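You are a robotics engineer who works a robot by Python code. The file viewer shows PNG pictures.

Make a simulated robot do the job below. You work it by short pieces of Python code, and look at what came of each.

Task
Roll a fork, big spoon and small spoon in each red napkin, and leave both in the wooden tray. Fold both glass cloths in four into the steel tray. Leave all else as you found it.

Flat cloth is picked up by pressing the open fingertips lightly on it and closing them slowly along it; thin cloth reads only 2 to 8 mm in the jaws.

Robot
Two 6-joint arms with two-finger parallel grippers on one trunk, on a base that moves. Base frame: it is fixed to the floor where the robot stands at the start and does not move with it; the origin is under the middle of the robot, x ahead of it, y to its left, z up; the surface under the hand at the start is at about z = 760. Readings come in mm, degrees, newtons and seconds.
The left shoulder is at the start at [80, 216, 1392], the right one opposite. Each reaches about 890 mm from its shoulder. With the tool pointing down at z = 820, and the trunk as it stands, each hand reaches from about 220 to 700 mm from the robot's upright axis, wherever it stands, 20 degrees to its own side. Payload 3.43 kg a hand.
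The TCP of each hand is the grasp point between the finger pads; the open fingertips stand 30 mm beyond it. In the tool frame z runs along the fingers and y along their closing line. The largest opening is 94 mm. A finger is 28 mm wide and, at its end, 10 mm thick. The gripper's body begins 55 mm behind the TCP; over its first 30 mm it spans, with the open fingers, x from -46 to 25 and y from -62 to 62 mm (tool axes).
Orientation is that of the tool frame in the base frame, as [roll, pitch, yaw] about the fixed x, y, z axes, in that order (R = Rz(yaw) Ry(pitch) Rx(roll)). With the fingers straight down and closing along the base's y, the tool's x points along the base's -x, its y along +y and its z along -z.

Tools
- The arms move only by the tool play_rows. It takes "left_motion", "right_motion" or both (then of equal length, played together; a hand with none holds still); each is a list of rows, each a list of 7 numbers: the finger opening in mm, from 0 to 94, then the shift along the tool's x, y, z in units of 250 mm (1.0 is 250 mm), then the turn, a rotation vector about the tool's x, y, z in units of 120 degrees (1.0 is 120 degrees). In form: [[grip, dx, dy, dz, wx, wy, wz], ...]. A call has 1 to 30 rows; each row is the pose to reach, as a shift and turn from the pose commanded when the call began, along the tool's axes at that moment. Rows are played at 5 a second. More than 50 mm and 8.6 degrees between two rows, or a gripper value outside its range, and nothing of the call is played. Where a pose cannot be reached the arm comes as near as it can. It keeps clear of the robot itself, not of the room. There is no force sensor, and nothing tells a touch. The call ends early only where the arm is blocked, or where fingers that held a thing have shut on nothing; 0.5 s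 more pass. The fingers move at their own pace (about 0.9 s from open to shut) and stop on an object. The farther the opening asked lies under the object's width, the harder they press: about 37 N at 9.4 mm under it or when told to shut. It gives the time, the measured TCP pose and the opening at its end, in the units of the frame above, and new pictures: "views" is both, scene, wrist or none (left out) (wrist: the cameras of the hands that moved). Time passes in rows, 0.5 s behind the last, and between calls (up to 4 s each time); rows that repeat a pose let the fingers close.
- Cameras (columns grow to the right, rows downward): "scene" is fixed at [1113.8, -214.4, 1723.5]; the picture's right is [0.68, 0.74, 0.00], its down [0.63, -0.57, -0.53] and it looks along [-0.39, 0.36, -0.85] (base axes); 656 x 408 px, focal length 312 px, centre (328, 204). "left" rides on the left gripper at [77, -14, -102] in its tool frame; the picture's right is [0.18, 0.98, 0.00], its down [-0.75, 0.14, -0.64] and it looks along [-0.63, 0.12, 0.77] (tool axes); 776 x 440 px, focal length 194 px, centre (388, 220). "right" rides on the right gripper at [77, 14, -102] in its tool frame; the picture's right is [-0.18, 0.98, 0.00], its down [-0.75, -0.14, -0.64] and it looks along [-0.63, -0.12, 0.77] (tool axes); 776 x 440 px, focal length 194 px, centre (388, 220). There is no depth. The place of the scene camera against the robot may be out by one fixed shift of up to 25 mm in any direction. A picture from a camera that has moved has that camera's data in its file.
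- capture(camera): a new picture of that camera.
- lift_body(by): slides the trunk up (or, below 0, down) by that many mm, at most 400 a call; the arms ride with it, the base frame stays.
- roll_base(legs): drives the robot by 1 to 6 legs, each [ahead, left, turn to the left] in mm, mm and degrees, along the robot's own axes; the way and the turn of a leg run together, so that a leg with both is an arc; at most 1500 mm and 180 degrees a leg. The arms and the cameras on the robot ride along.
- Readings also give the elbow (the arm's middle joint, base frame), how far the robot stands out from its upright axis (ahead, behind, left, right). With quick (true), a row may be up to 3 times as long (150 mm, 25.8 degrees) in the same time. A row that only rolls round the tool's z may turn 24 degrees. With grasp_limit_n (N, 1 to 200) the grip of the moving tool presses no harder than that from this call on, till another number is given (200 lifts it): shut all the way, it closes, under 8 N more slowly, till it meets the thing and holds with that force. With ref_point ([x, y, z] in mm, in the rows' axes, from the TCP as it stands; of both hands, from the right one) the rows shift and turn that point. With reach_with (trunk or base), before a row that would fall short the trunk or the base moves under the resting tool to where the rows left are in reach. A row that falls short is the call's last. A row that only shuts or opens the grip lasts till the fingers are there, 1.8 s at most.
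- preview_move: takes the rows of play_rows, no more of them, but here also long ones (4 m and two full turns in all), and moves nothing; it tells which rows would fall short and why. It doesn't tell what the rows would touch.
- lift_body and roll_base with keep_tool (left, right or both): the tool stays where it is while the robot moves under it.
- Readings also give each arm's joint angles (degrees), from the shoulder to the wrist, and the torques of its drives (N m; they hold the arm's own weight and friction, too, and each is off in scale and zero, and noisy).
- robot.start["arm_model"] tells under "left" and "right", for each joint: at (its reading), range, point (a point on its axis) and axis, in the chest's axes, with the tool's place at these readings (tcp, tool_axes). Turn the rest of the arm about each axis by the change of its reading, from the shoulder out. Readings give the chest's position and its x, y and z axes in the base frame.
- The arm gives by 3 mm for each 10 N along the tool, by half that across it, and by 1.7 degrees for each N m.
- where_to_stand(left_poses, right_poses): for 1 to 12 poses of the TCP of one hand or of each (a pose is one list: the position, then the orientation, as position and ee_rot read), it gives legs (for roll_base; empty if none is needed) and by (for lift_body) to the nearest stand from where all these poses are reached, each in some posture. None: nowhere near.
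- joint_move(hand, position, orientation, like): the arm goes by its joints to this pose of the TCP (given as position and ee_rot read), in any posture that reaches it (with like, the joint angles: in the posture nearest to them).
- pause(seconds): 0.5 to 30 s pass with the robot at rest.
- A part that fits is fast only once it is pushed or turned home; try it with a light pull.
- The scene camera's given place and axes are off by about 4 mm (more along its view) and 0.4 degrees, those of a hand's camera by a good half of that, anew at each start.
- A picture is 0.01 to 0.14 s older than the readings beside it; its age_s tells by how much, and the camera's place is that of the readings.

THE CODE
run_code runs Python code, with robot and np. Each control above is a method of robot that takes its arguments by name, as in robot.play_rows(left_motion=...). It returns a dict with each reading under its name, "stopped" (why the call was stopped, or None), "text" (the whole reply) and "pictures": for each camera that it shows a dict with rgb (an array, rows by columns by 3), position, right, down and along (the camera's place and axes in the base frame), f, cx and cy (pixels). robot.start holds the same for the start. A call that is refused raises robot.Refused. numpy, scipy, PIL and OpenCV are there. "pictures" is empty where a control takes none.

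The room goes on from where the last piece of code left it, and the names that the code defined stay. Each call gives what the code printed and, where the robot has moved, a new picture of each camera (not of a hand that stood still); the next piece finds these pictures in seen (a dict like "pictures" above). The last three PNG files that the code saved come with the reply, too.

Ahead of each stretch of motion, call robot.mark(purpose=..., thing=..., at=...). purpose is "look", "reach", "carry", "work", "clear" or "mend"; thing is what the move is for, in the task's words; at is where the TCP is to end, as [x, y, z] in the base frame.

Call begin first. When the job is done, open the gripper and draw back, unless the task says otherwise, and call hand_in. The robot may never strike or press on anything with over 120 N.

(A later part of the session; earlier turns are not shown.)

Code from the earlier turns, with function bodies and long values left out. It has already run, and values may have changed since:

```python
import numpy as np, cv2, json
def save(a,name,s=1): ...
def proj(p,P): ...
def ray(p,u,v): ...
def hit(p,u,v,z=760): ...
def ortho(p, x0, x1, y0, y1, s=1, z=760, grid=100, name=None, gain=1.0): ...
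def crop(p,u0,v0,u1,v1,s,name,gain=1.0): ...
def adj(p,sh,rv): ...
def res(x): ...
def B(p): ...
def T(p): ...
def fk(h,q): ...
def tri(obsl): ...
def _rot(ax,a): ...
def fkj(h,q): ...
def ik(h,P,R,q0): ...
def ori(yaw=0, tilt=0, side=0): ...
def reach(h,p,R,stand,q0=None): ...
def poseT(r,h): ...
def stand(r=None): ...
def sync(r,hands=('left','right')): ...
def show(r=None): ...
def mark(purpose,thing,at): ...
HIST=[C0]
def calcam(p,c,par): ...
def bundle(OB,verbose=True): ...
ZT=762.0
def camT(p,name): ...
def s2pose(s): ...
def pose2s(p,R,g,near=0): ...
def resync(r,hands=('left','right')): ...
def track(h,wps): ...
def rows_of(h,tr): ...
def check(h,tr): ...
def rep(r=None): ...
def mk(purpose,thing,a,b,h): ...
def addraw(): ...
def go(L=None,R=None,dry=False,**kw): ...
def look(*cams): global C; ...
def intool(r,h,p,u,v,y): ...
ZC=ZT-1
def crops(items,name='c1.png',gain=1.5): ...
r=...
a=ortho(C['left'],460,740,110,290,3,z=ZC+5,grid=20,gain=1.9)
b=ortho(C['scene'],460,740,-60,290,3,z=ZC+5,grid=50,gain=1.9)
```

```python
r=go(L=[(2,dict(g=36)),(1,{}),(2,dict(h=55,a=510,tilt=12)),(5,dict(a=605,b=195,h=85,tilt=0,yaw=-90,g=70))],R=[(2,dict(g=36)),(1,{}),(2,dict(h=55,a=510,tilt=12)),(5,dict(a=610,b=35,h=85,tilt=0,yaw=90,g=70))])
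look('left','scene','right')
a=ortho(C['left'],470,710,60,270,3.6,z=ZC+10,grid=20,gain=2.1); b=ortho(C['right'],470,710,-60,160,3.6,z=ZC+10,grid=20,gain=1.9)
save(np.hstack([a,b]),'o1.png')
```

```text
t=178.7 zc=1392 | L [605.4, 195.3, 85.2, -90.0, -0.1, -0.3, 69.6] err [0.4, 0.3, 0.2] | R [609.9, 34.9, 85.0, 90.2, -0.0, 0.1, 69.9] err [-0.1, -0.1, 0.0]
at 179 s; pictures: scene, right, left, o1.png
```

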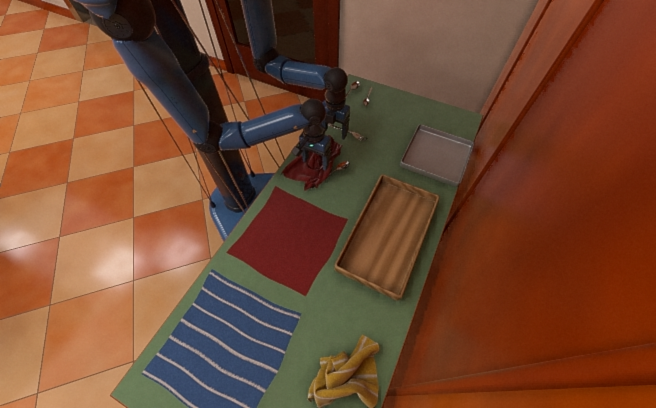

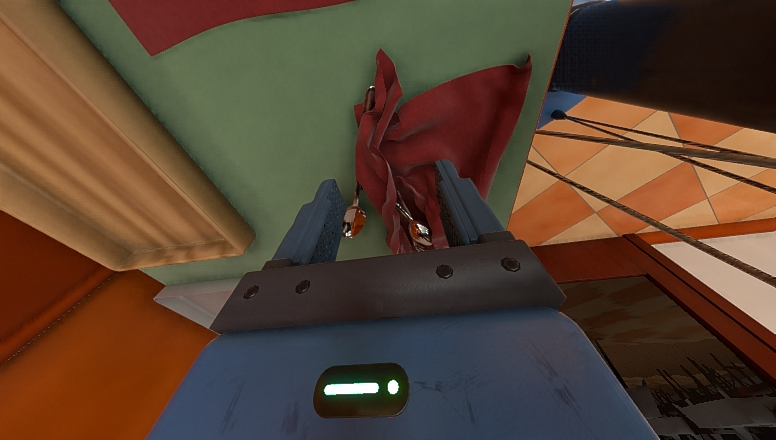

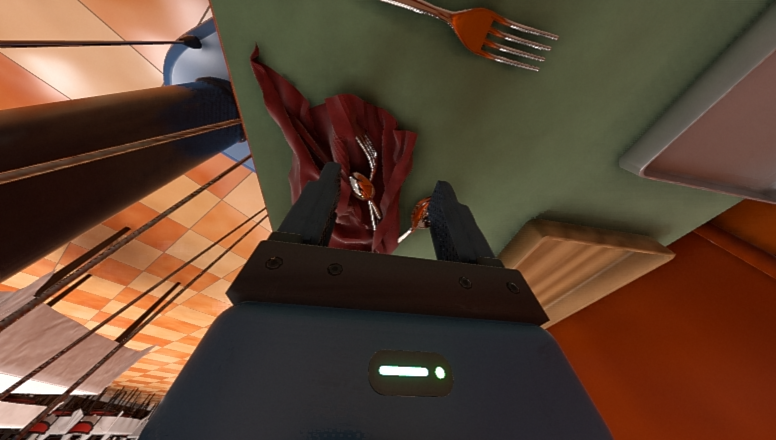

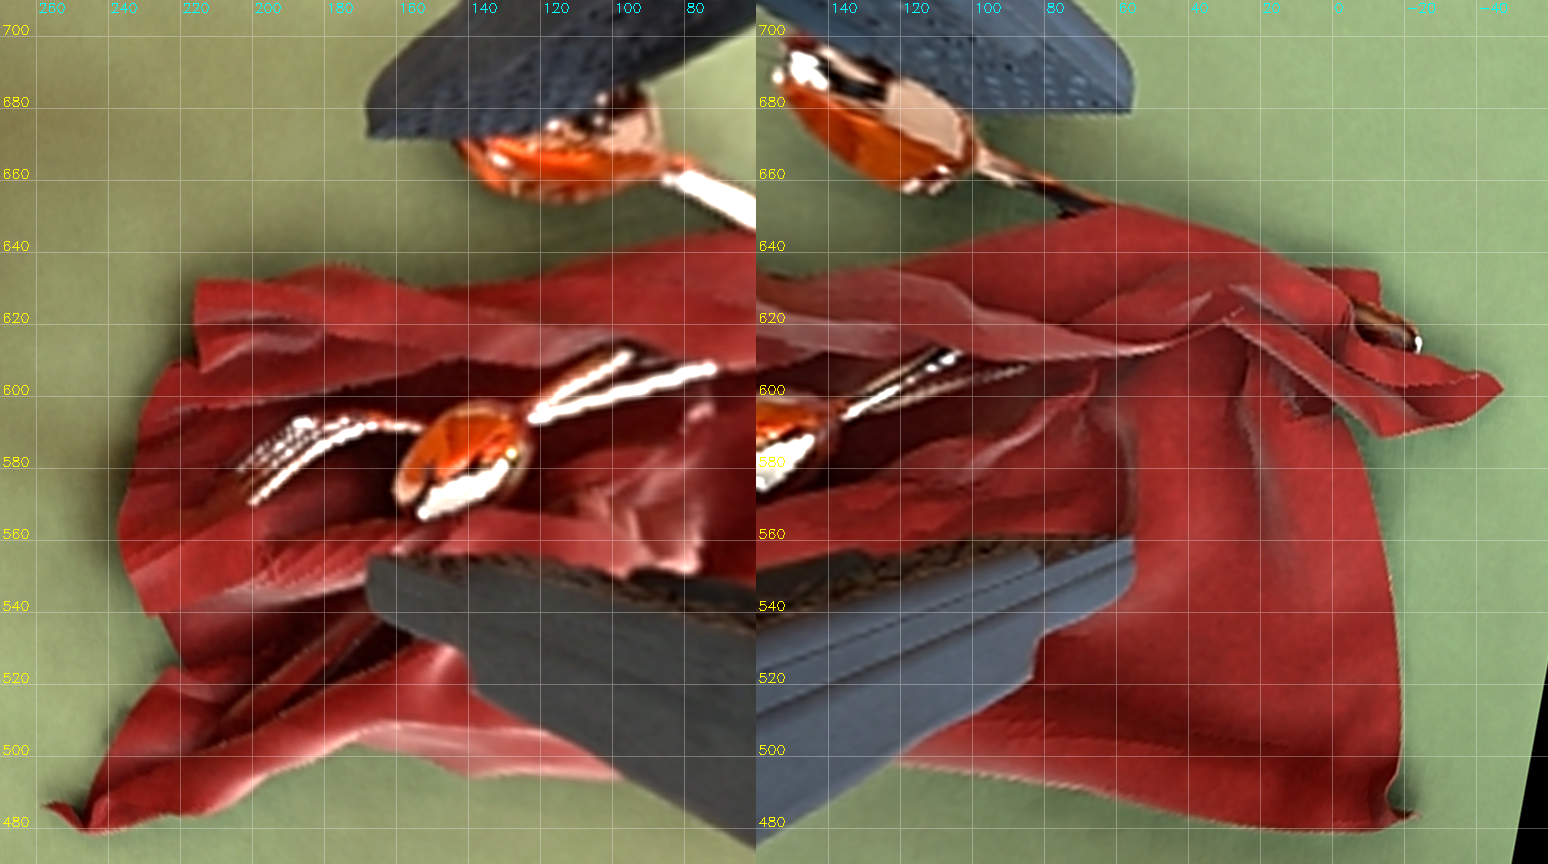

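```python
mk('mend','big spoon',673,122,5)
r=go(L=[(5,dict(a=672,b=124,h=42,yaw=-113,g=56)),(3,dict(a=673,b=122,h=5)),(2,dict(g=44)),(1,dict(g=0))],
     R=[(5,dict(a=600,b=-41,h=36,g=30)),(3,dict(h=-2.4)),(3,dict(g=0))],grasp_limit_n=20)
if r['left_grip_width']>25 and r['right_grip_width']>.8:
    r=go(L=[(2,dict(h=12,a=677,b=131)),(6,dict(a=705,b=196,h=22))],R=[(2,dict(h=4))])
print(r['left_joint torques'],r['right_joint torques'])
look('left','scene','right')
crops([(C['right'],260,130,460,270,4),(C['scene'],285,125,380,205,9)],gain=2.1)
```

```text
t=184.0 zc=1392 | L [673.1, 120.8, 8.9, -112.8, -0.1, -0.1, 7.0] err [0.1, -1.2, 3.9] | R [599.3, -41.6, -2.0, 89.7, 0.0, 0.2, 1.9] err [-0.7, -0.6, 0.4]
[2.78, 7.85, -0.11, 5.73, -0.51, 0.04, 0.1] [-0.18, 7.02, -0.99, 6.05, 0.04, -0.15, -0.17]
at 184 s; pictures: scene, right, left, c1.png
```

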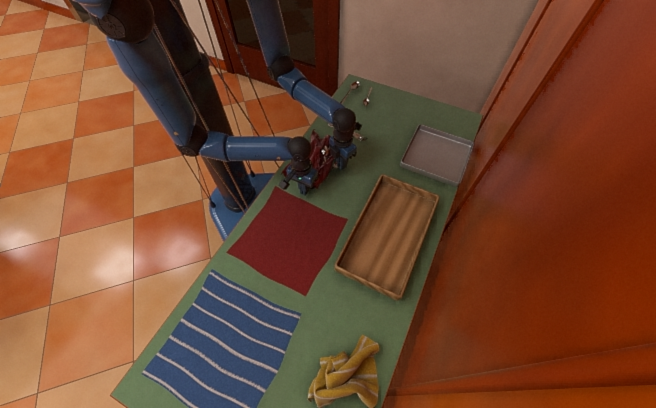

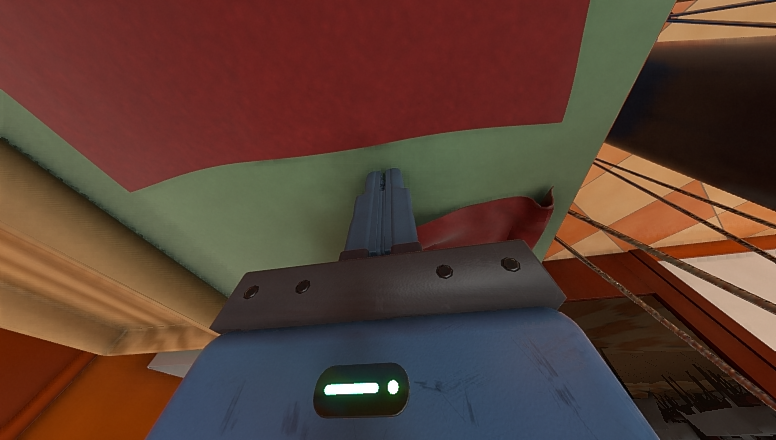

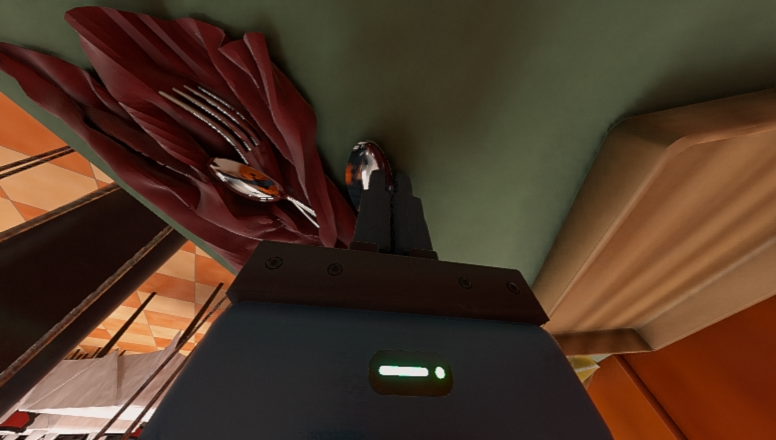

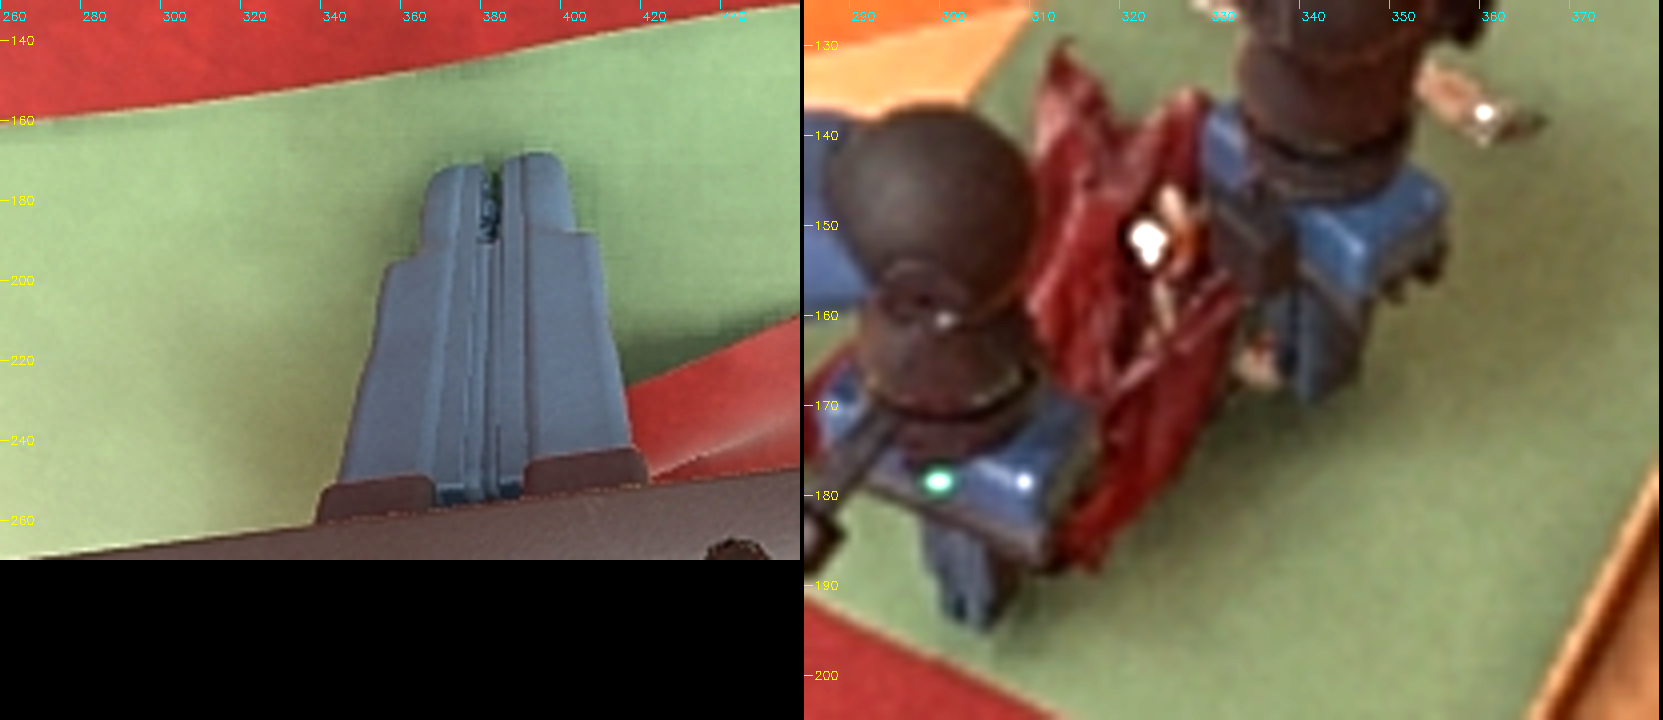

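```python
r=go(L=[(2,dict(h=16,a=677,b=131)),(7,dict(a=708,b=203,h=26))],R=[(2,dict(h=4))])
print(r['left_joint torques'],r['right_joint torques'])
look('left','scene','right')
crops([(C['left'],230,100,450,270,4),(C['scene'],285,125,380,205,9)],gain=2.1)
```

```text
t=190.6 zc=1392 | L [708.6, 203.3, 26.2, -113.1, 0.2, 0.0, 3.3] err [0.6, 0.3, 0.2] | R [599.5, -41.2, 3.9, 89.7, -0.1, 0.1, 1.9] err [-0.5, -0.2, -0.1]
[1.39, 12.62, 0.87, 8.87, -0.05, 0.02, 0.22] [-0.23, 8.28, -1.26, 6.75, 0.19, -0.01, -0.1]
at 191 s; pictures: scene, right, left, c1.png
```

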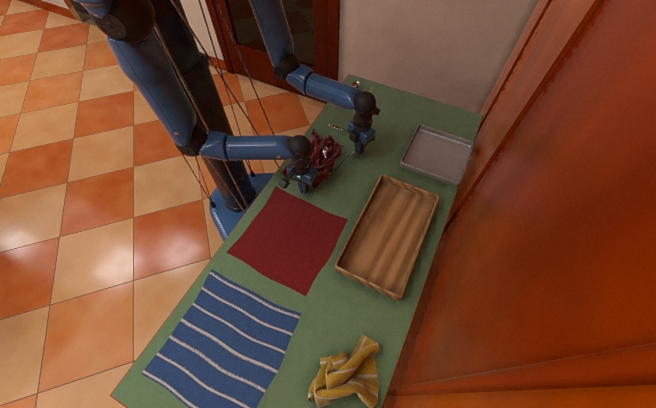

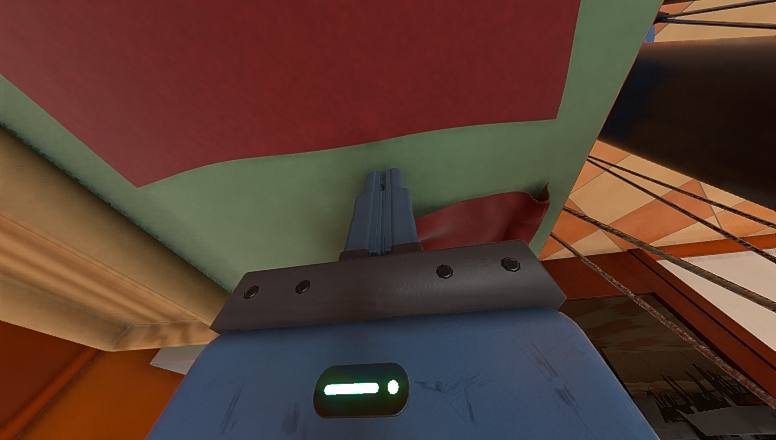

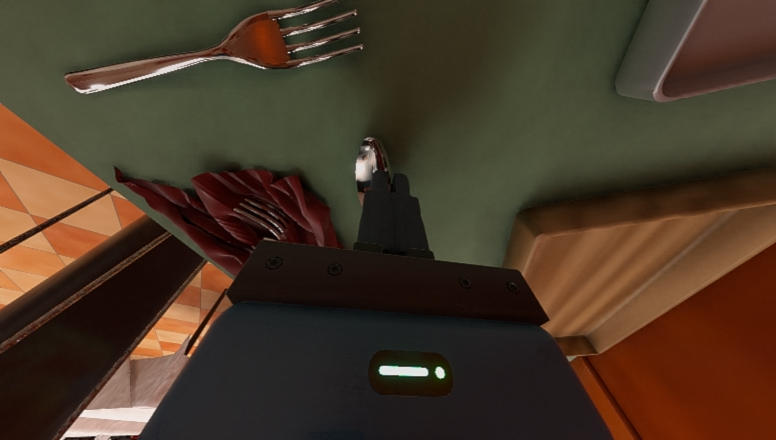

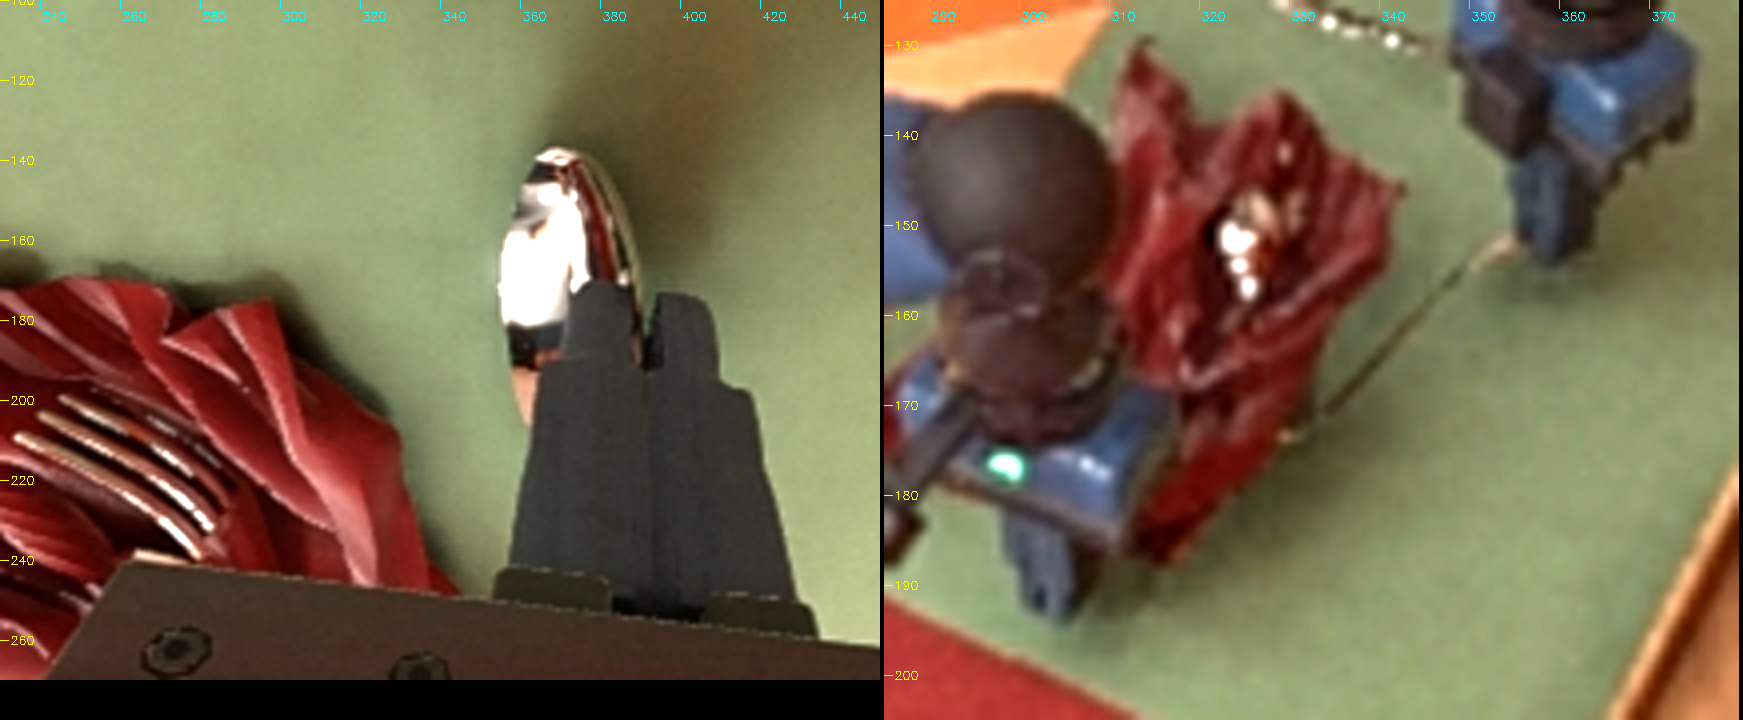

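```python
r=go(L=[(3,dict(a=730,b=255,h=58,yaw=-108)),(5,dict(a=778,b=455,h=50,yaw=-92)),(3,dict(a=780,b=480,h=17,yaw=-90)),(2,dict(g=26)),(1,{})])
mk('mend','red napkin',622,205,50)
r=go(L=[(2,dict(h=58,b=465,a=772)),(7,dict(a=625,b=205,h=60,g=40))],R=[(2,dict(g=34)),(1,{}),(2,dict(h=45)),(4,dict(a=622,b=0,h=60))])
look('left','scene','right')
a=ortho(C['left'],540,680,110,260,5,z=ZC+6,grid=20,gain=2.1); b=ortho(C['right'],540,680,-60,90,5,z=ZC+6,grid=20,gain=1.9)
save(np.hstack([a,b]),'o1.png')
```

```text
t=194.3 zc=1392 | L [780.1, 479.8, 16.7, -90.1, -0.1, -0.2, 26.3] err [0.1, -0.2, -0.3] | R [599.8, -41.0, 4.0, 89.7, 0.0, 0.1, 1.9] err [-0.2, -0.0, 0.0]
t=196.8 zc=1392 | L [624.7, 205.4, 60.8, -90.1, 0.1, 0.2, 40.3] err [-0.3, 0.4, 0.8] | R [621.2, 0.0, 60.0, 89.7, -0.1, 0.1, 34.0] err [-0.8, 0.0, 0.0]
at 197 s; pictures: scene, right, left, o1.png
```

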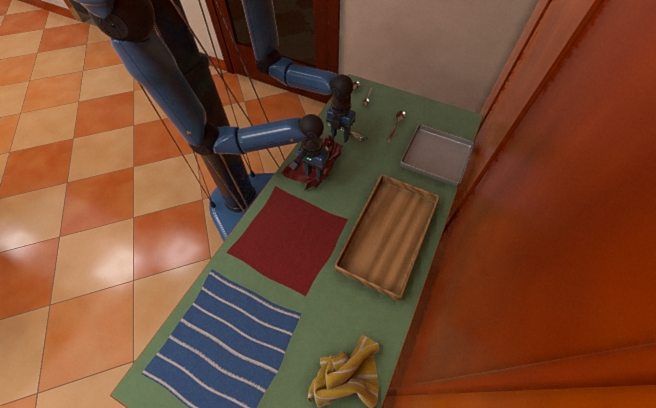

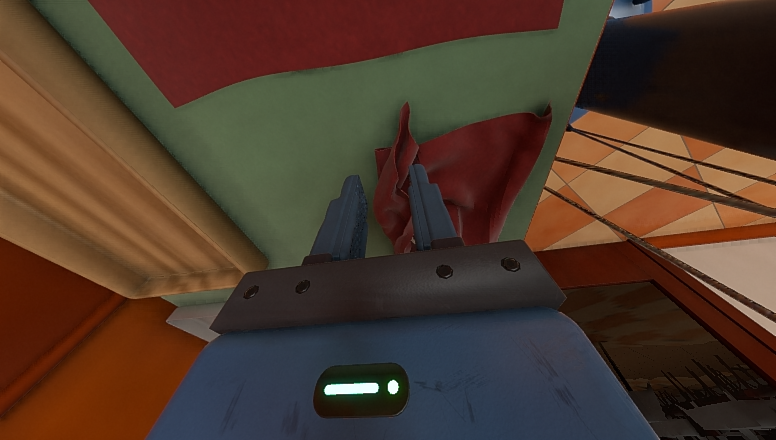

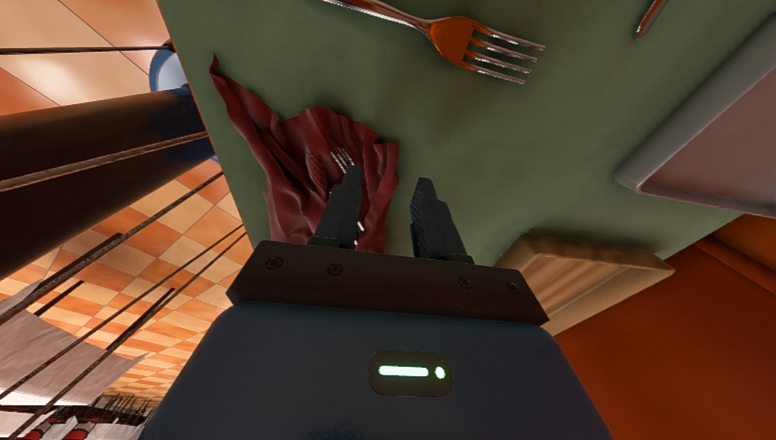

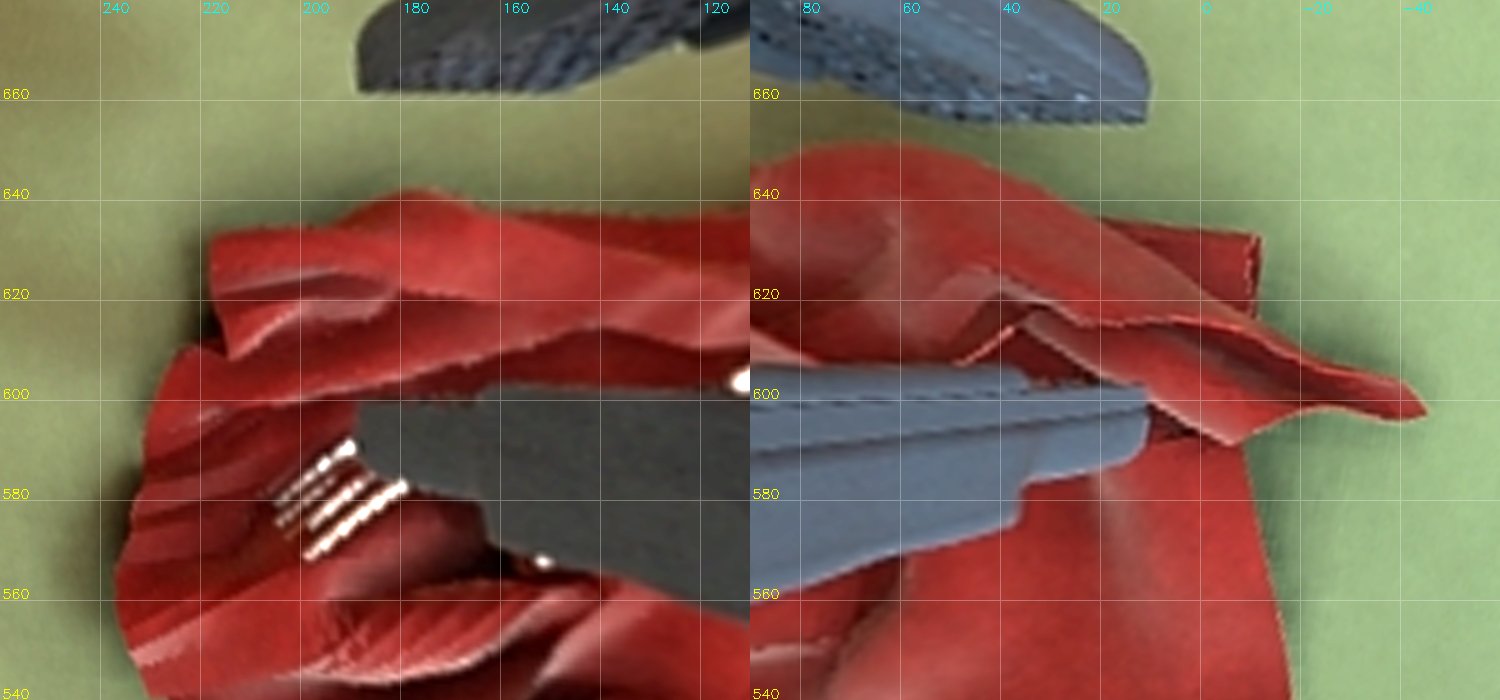

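```python
H=HIST
for o in([(C['left'],398.5,145),(C['scene'],341.5,146)],[(C['right'],407,101),(C['scene'],305.5,190)]):
    X,e=tri(o); print((X-[0,0,ZT]).round(1),e)
crops([(C['left'],290,95,420,255,5),(C['right'],350,90,450,255,5)],gain=2.4)
```

```text
[629.2 217.9   8.6] [array([-3. ,  0.7]), array([0.7, 0.1])]
[601.4 -45.5  18.3] [array([-3.5,  4.6]), array([-1.1,  0.2])]
at 197 s; pictures: c1.png
```

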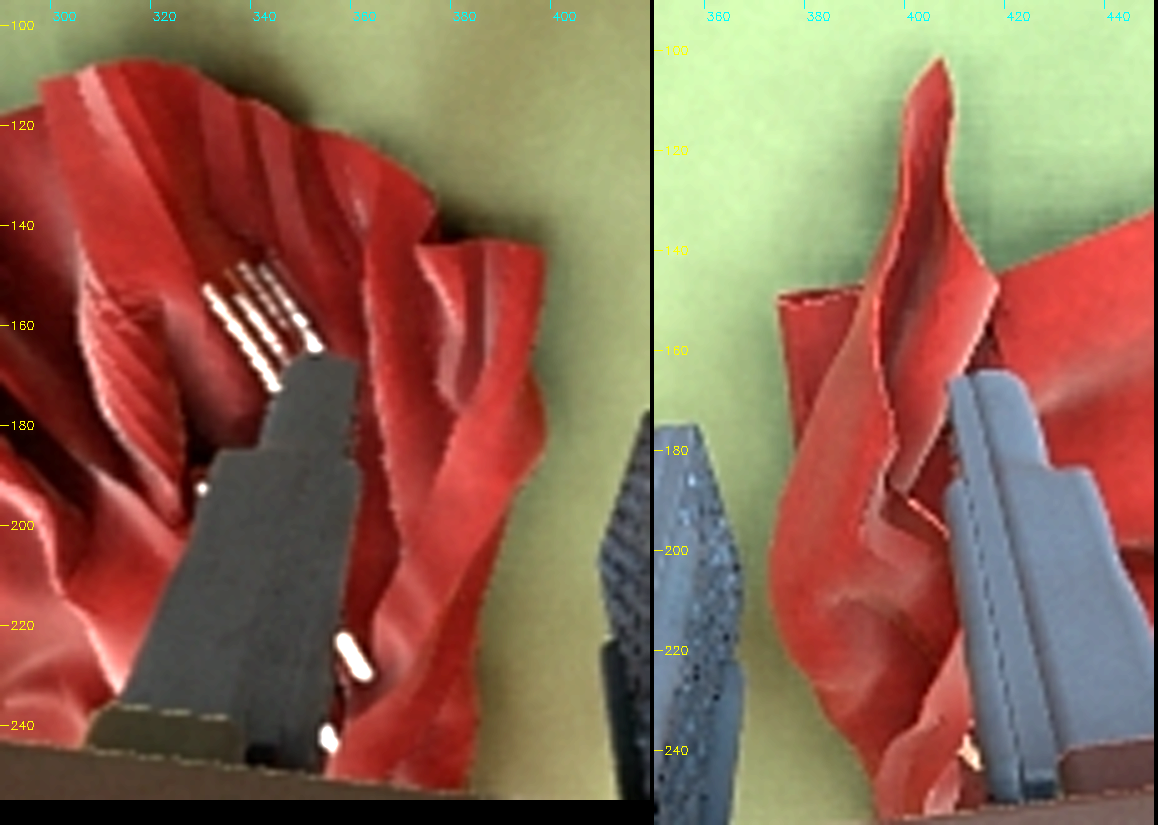

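```python
r=go(L=[(4,dict(a=626,b=206,h=0.5,g=32)),(4,dict(g=0)),(1,{})],R=[(2,dict(a=604,b=-34,h=38)),(2,dict(a=600,b=-39,h=-1)),(4,dict(g=0)),(1,{})])
if min(r['left_grip_width'],r['right_grip_width'])>0.8:
    r=go(L=[(3,dict(h=55,a=650,b=218)),(5,dict(a=755,b=240,h=45)),(3,dict(a=785,b=243,h=12))],R=[(3,dict(h=55,a=622,b=-36)),(5,dict(a=722,b=-30,h=45)),(3,dict(a=748,b=-30,h=12))])
print(r['left_joint torques'],r['right_joint torques'])
look('left','scene','right')
a=ortho(C['left'],470,830,90,290,2.4,z=ZC+4,grid=20,gain=2.1); b=ortho(C['right'],470,830,-70,130,2.4,z=ZC+4,grid=20,gain=1.9); c=ortho(C['scene'],470,830,-60,290,2.4,z=ZC+4,grid=50,gain=1.9)
save(np.hstack([a,b,c]),'o1.png')
```

```text
t=200.9 zc=1392 | L [625.5, 205.9, 0.8, -90.1, -0.1, -0.2, 2.6] err [-0.5, -0.1, 0.3] | R [599.8, -39.0, -1.1, 89.7, -0.1, 0.1, 2.2] err [-0.2, 0.0, -0.1]
t=203.7 zc=1392 | L [784.6, 242.9, 11.8, -90.1, 0.1, -0.1, 2.6] err [-0.4, -0.1, -0.2] | R [747.7, -29.7, 12.5, 89.7, -0.1, 0.1, 2.2] err [-0.3, 0.3, 0.5]
[1.78, 15.24, -0.09, 8.56, -0.07, -0.03, 0.33] [0.45, 13.87, -1.53, 5.58, -0.05, -0.05, -0.15]
at 204 s; pictures: scene, right, left, o1.png
```

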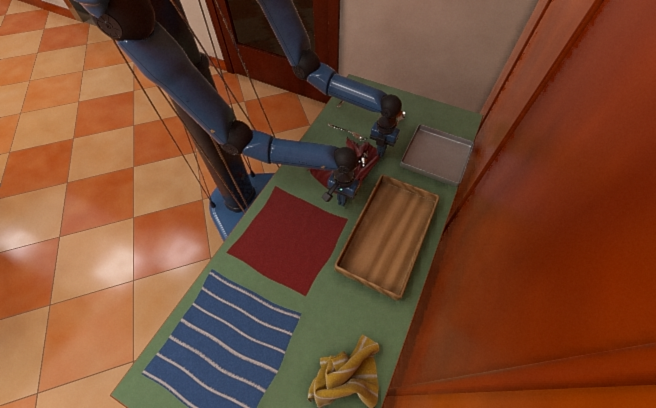

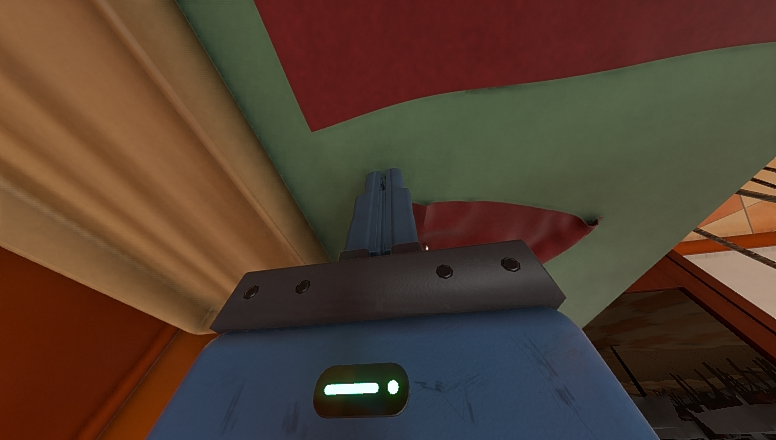

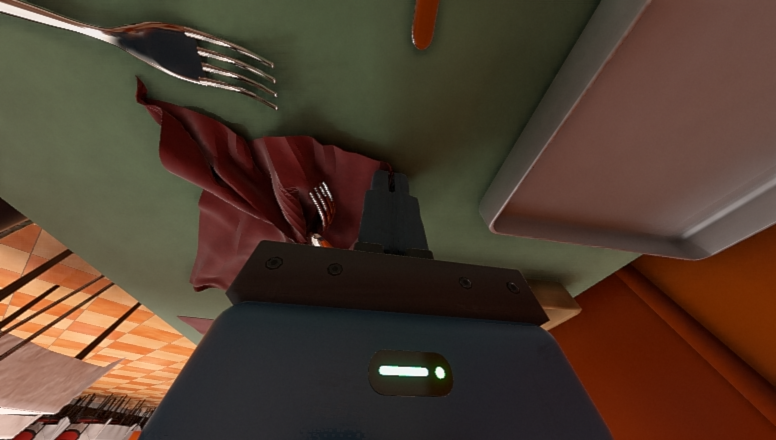

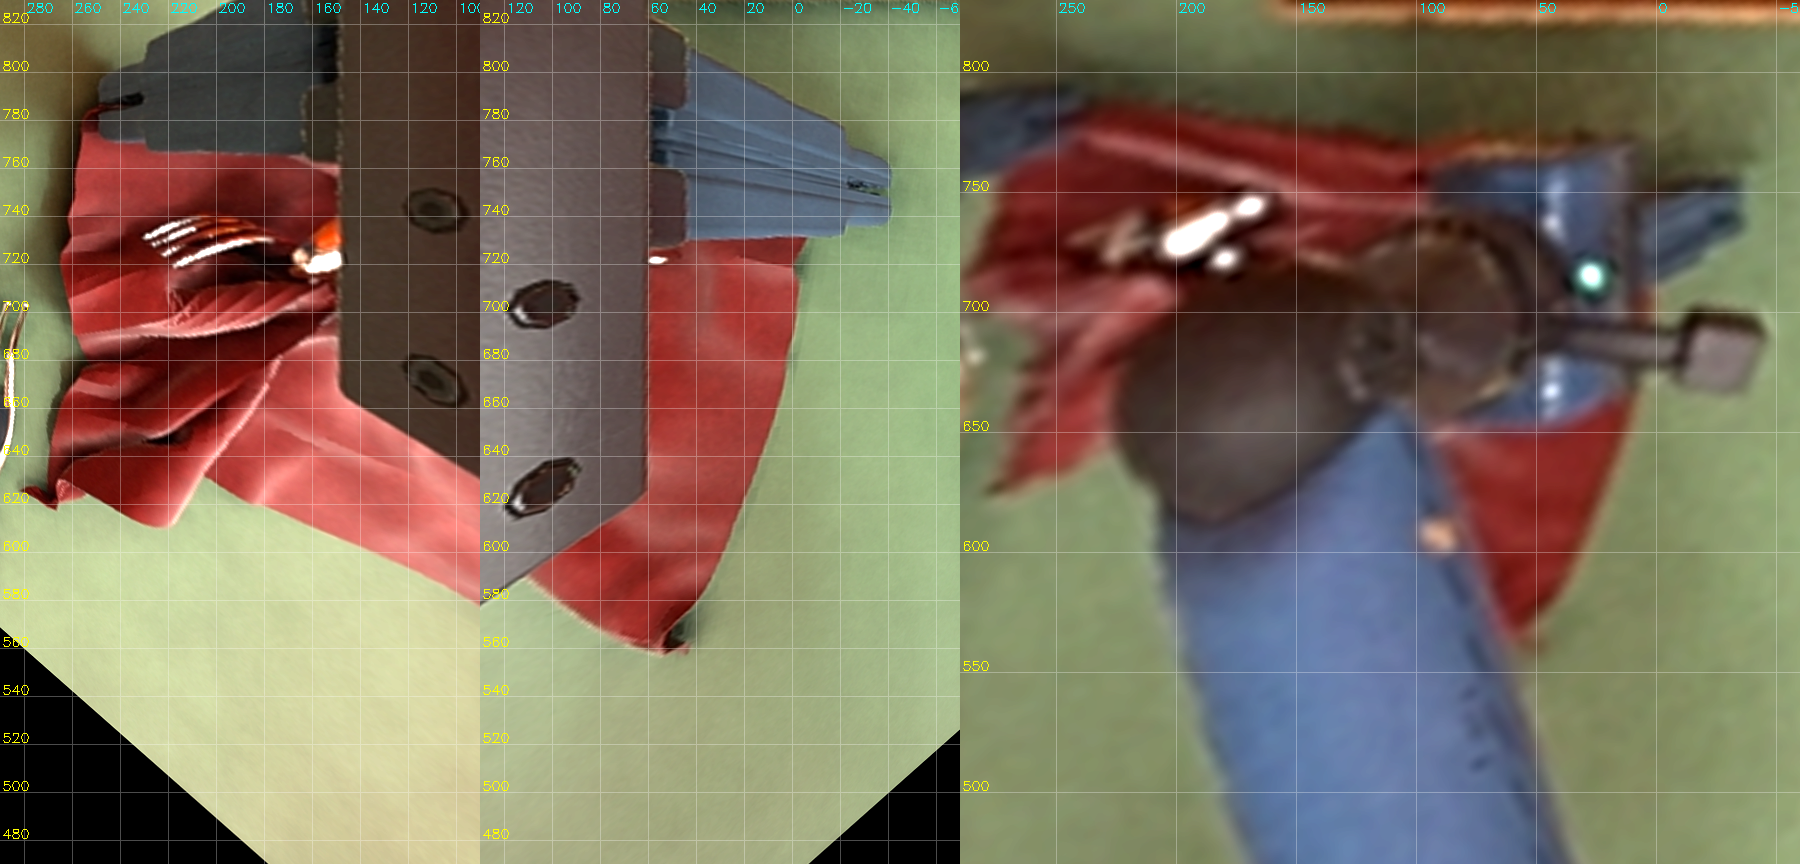

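```python
r=go(L=[(1,dict(h=6)),(2,dict(g=34)),(1,{}),(2,dict(h=55)),(4,dict(a=735,b=235,h=85,g=80))],R=[(1,dict(h=6)),(2,dict(g=34)),(1,{}),(2,dict(h=55)),(4,dict(a=735,b=75,h=75,g=50))])
look('left','scene','right')
a=ortho(C['left'],600,810,80,290,3.8,z=ZC+10,grid=20,gain=2.1); b=ortho(C['right'],600,810,-60,170,3.8,z=ZC+10,grid=20,gain=1.9)
save(np.hstack([a,b]),'o1.png')
```

```text
t=206.9 zc=1392 | L [735.1, 234.9, 84.9, -90.1, 0.2, -0.2, 80.3] err [0.1, -0.1, -0.1] | R [734.8, 74.9, 75.3, 89.7, 0.2, -0.0, 50.0] err [-0.2, -0.1, 0.3]
at 207 s; pictures: scene, right, left, o1.png
```

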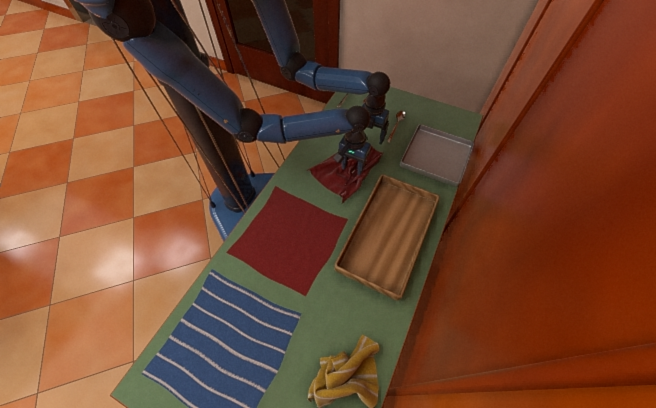

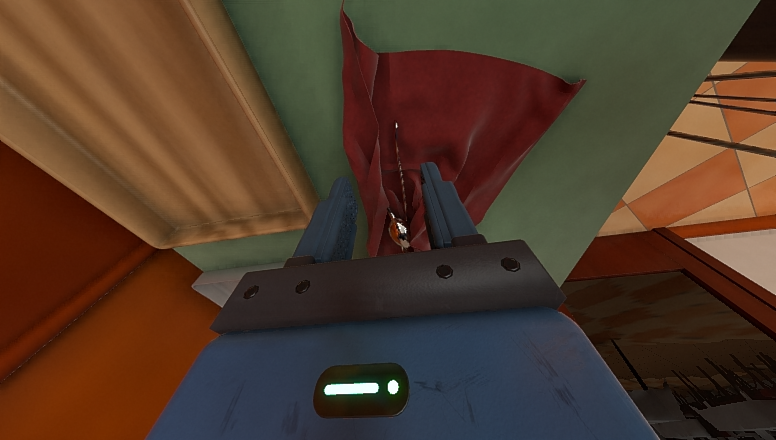

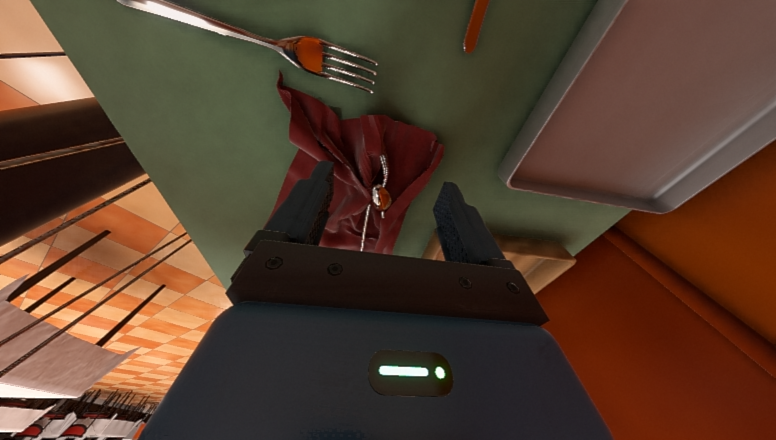

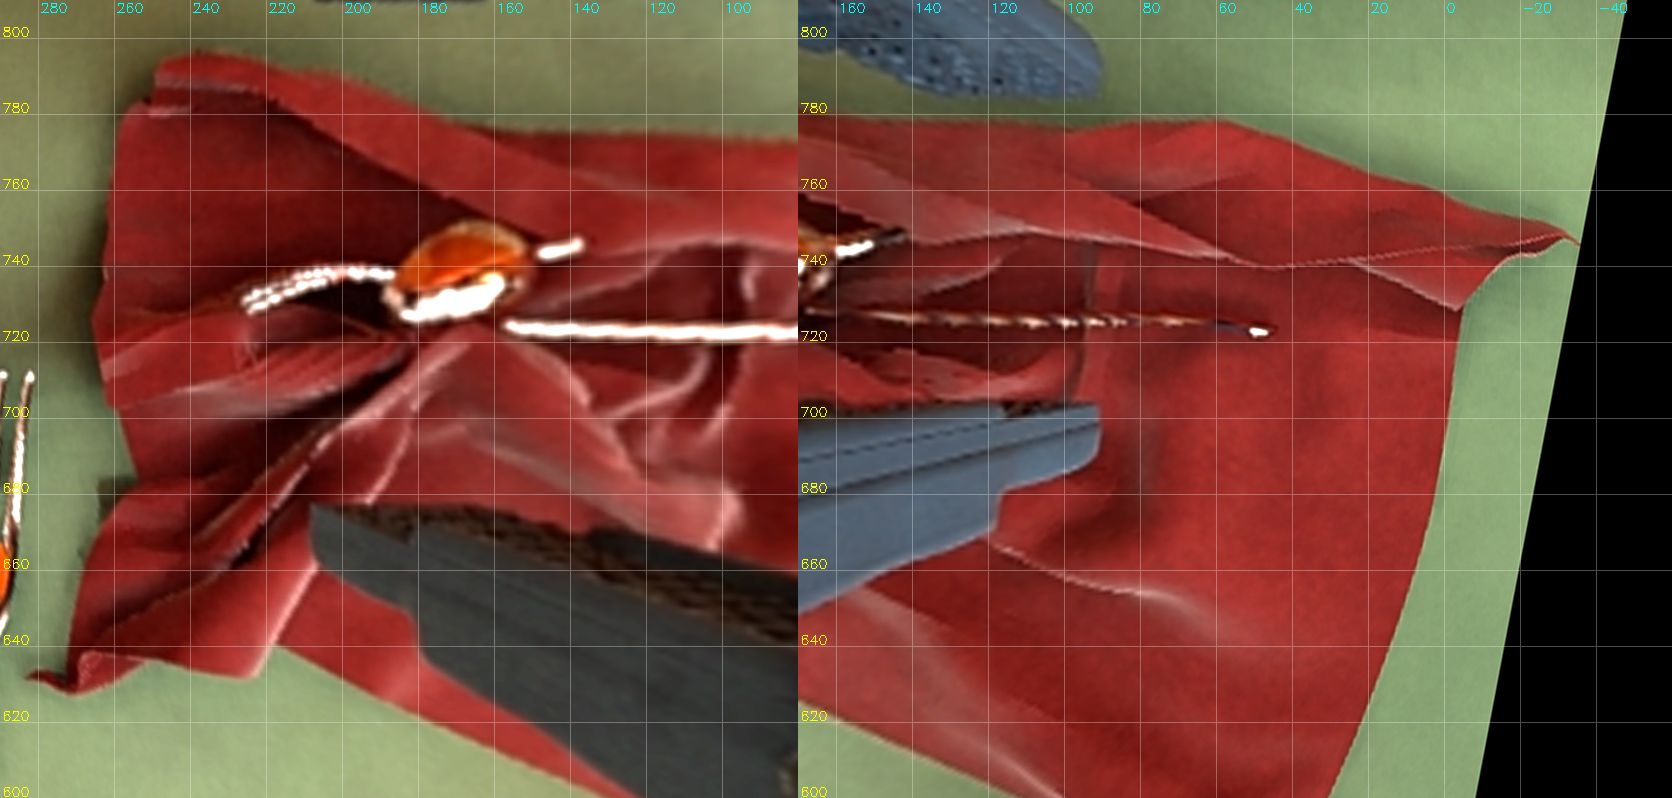

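```python
Cp=HIST[-2]
for o in([(C['right'],396.5,123),(Cp['right'],427,247)],[(C['left'],383,155),(Cp['left'],322,183)],[(C['left'],381,197),(C['right'],399,229)],[(C['left'],383,210),(C['right'],392,215)]):
    X,e=tri(o); print((X-[0,0,ZT]).round(1),e)
crops([(C['left'],320,110,450,255,6),(C['right'],350,110,440,255,6)],gain=2.4)
```

```text
[722.4  46.5   9.8] [array([ 0.1, -0. ]), array([-0.1,  0. ])]
[730.2 223.9  -1.9] [array([-0.7, -1.6]), array([1.1, 2.1])]
[738.4 175.1  14.5] [array([1.2, 0.2]), array([ 1.1, -0.2])]
[744.3 152.5  10.9] [array([0.8, 0.2]), array([ 0.9, -0.2])]
at 207 s; pictures: c1.png
```

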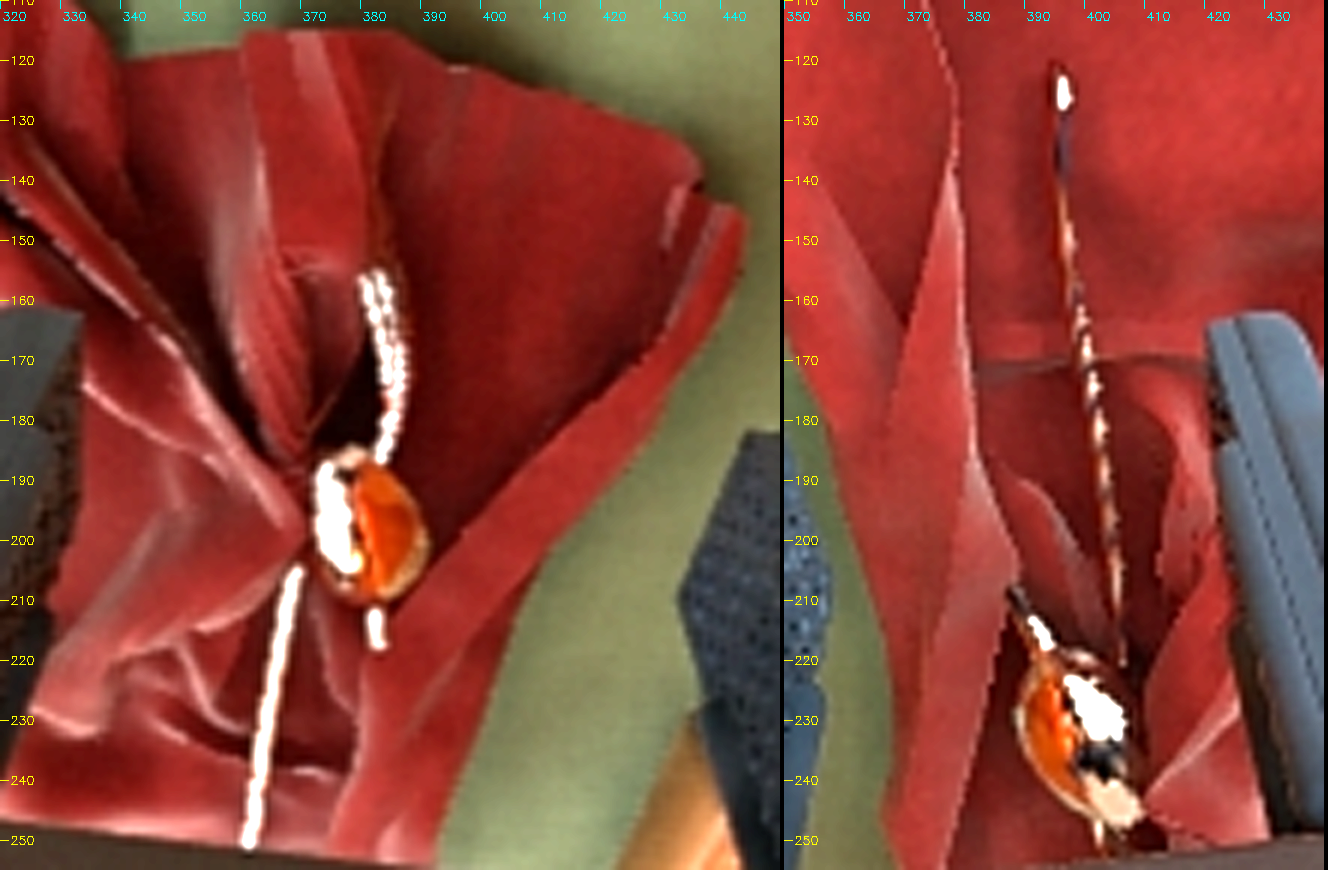

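```python
mk('mend','fork',724,72,3)
r=go(L=[(3,dict(a=722,b=258,h=36,g=40)),(3,dict(h=-1.5)),(4,dict(g=0)),(1,{})],R=[(3,dict(a=724,b=70,h=30,yaw=88,g=20)),(3,dict(h=3)),(2,{}),(2,dict(g=0)),(1,{})],grasp_limit_n=200)
if min(r['left_grip_width'],r['right_grip_width'])>0.8:
    r=go(R=[(2,dict(h=12,b=62)),(7,dict(a=720,b=-15,h=26))])
print(r['left_joint torques'],r['right_joint torques'])
look('left','scene','right')
crops([(C['left'],250,110,480,255,4),(C['scene'],300,130,395,215,8)],gain=2.2)
```

```text
t=228.7 zc=1392 | L [722.0, 258.1, -0.7, -90.1, -0.0, -0.3, 2.2] err [0.0, 0.1, 0.8] | R [724.0, 70.0, 3.5, 88.1, 0.1, -0.0, 3.3] err [-0.0, -0.0, 0.5]
t=230.8 zc=1392 | L [722.0, 258.0, -0.7, -90.1, -0.0, -0.3, 2.2] err [0.0, 0.0, 0.8] | R [719.2, -15.0, 26.0, 88.0, 0.1, -0.0, 3.3] err [-0.8, -0.0, 0.0]
[2.3, 11.53, 0.28, 8.73, 0.01, 0.0, 0.33] [0.12, 13.69, -1.35, 6.24, -0.04, -0.2, -0.14]
at 231 s; pictures: scene, right, left, c1.png
```

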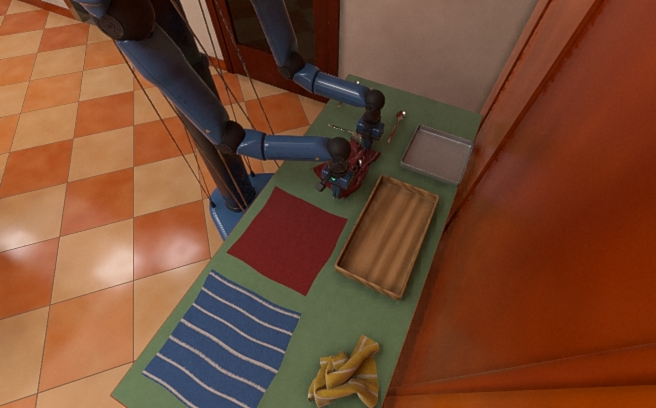

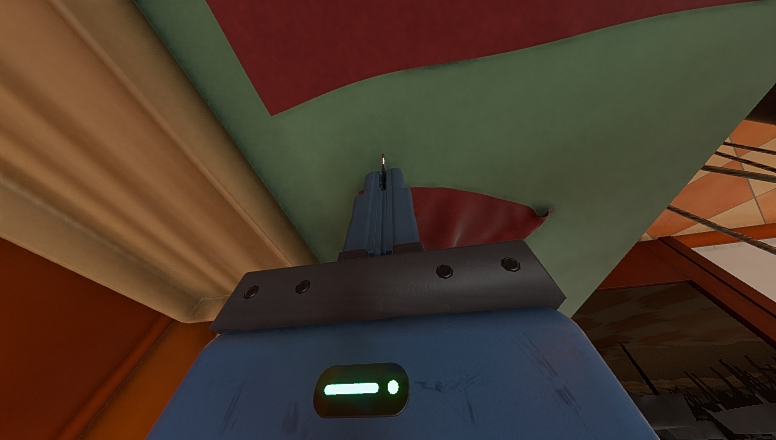

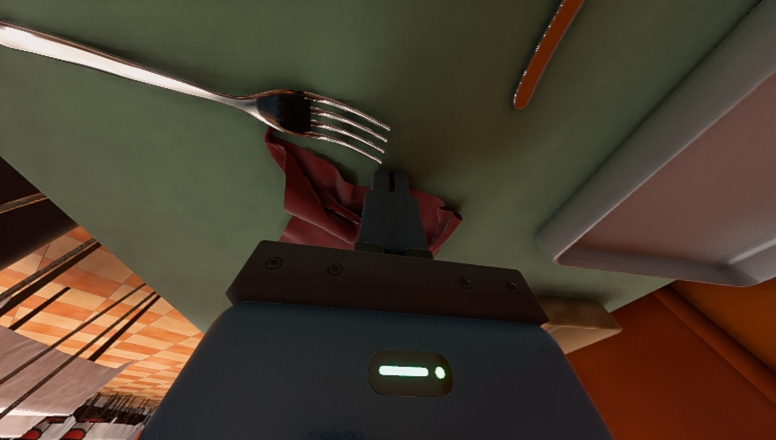

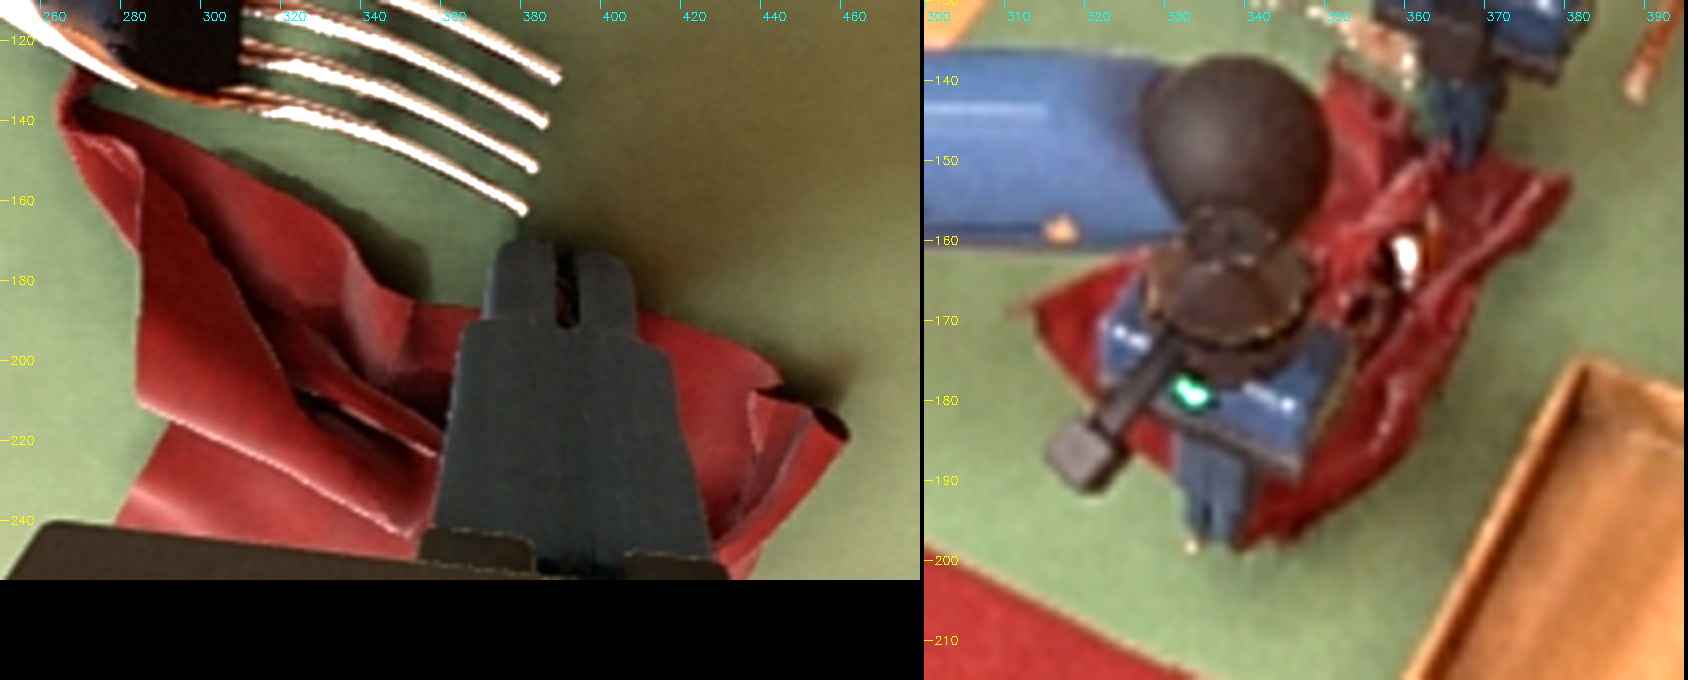

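```python
mk('carry','fork',682,-298,8)
r=go(R=[(2,dict(h=45,b=-50)),(6,dict(a=686,b=-275,h=42,tilt=-22,yaw=90)),(3,dict(a=680,b=-298,h=9,tilt=-27))],
     L=[(2,dict(g=34)),(1,{}),(2,dict(h=50)),(6,dict(a=738,b=178,h=60,g=40))])
print(r['right_joint angles'])
look('left','scene','right')
a=ortho(C['left'],640,810,60,260,4,z=ZC+10,grid=20,gain=2.1); b=ortho(C['scene'],640,810,-390,-60,4,z=ZC+8,grid=50,gain=1.6)
save(np.hstack([a,b[:,200:]]),'o1.png')
```

```text
t=233.7 zc=1392 | L [737.9, 177.7, 60.2, -90.1, -0.0, -0.1, 40.3] err [-0.1, -0.3, 0.2] | R [679.6, -297.5, 9.3, 89.8, -27.0, 0.3, 3.3] err [-0.4, 0.5, 0.3]
[13.5, 24.8, 0.0, 54.1, -6.3, -105.1, -104.3]
at 234 s; pictures: scene, right, left, o1.png
```

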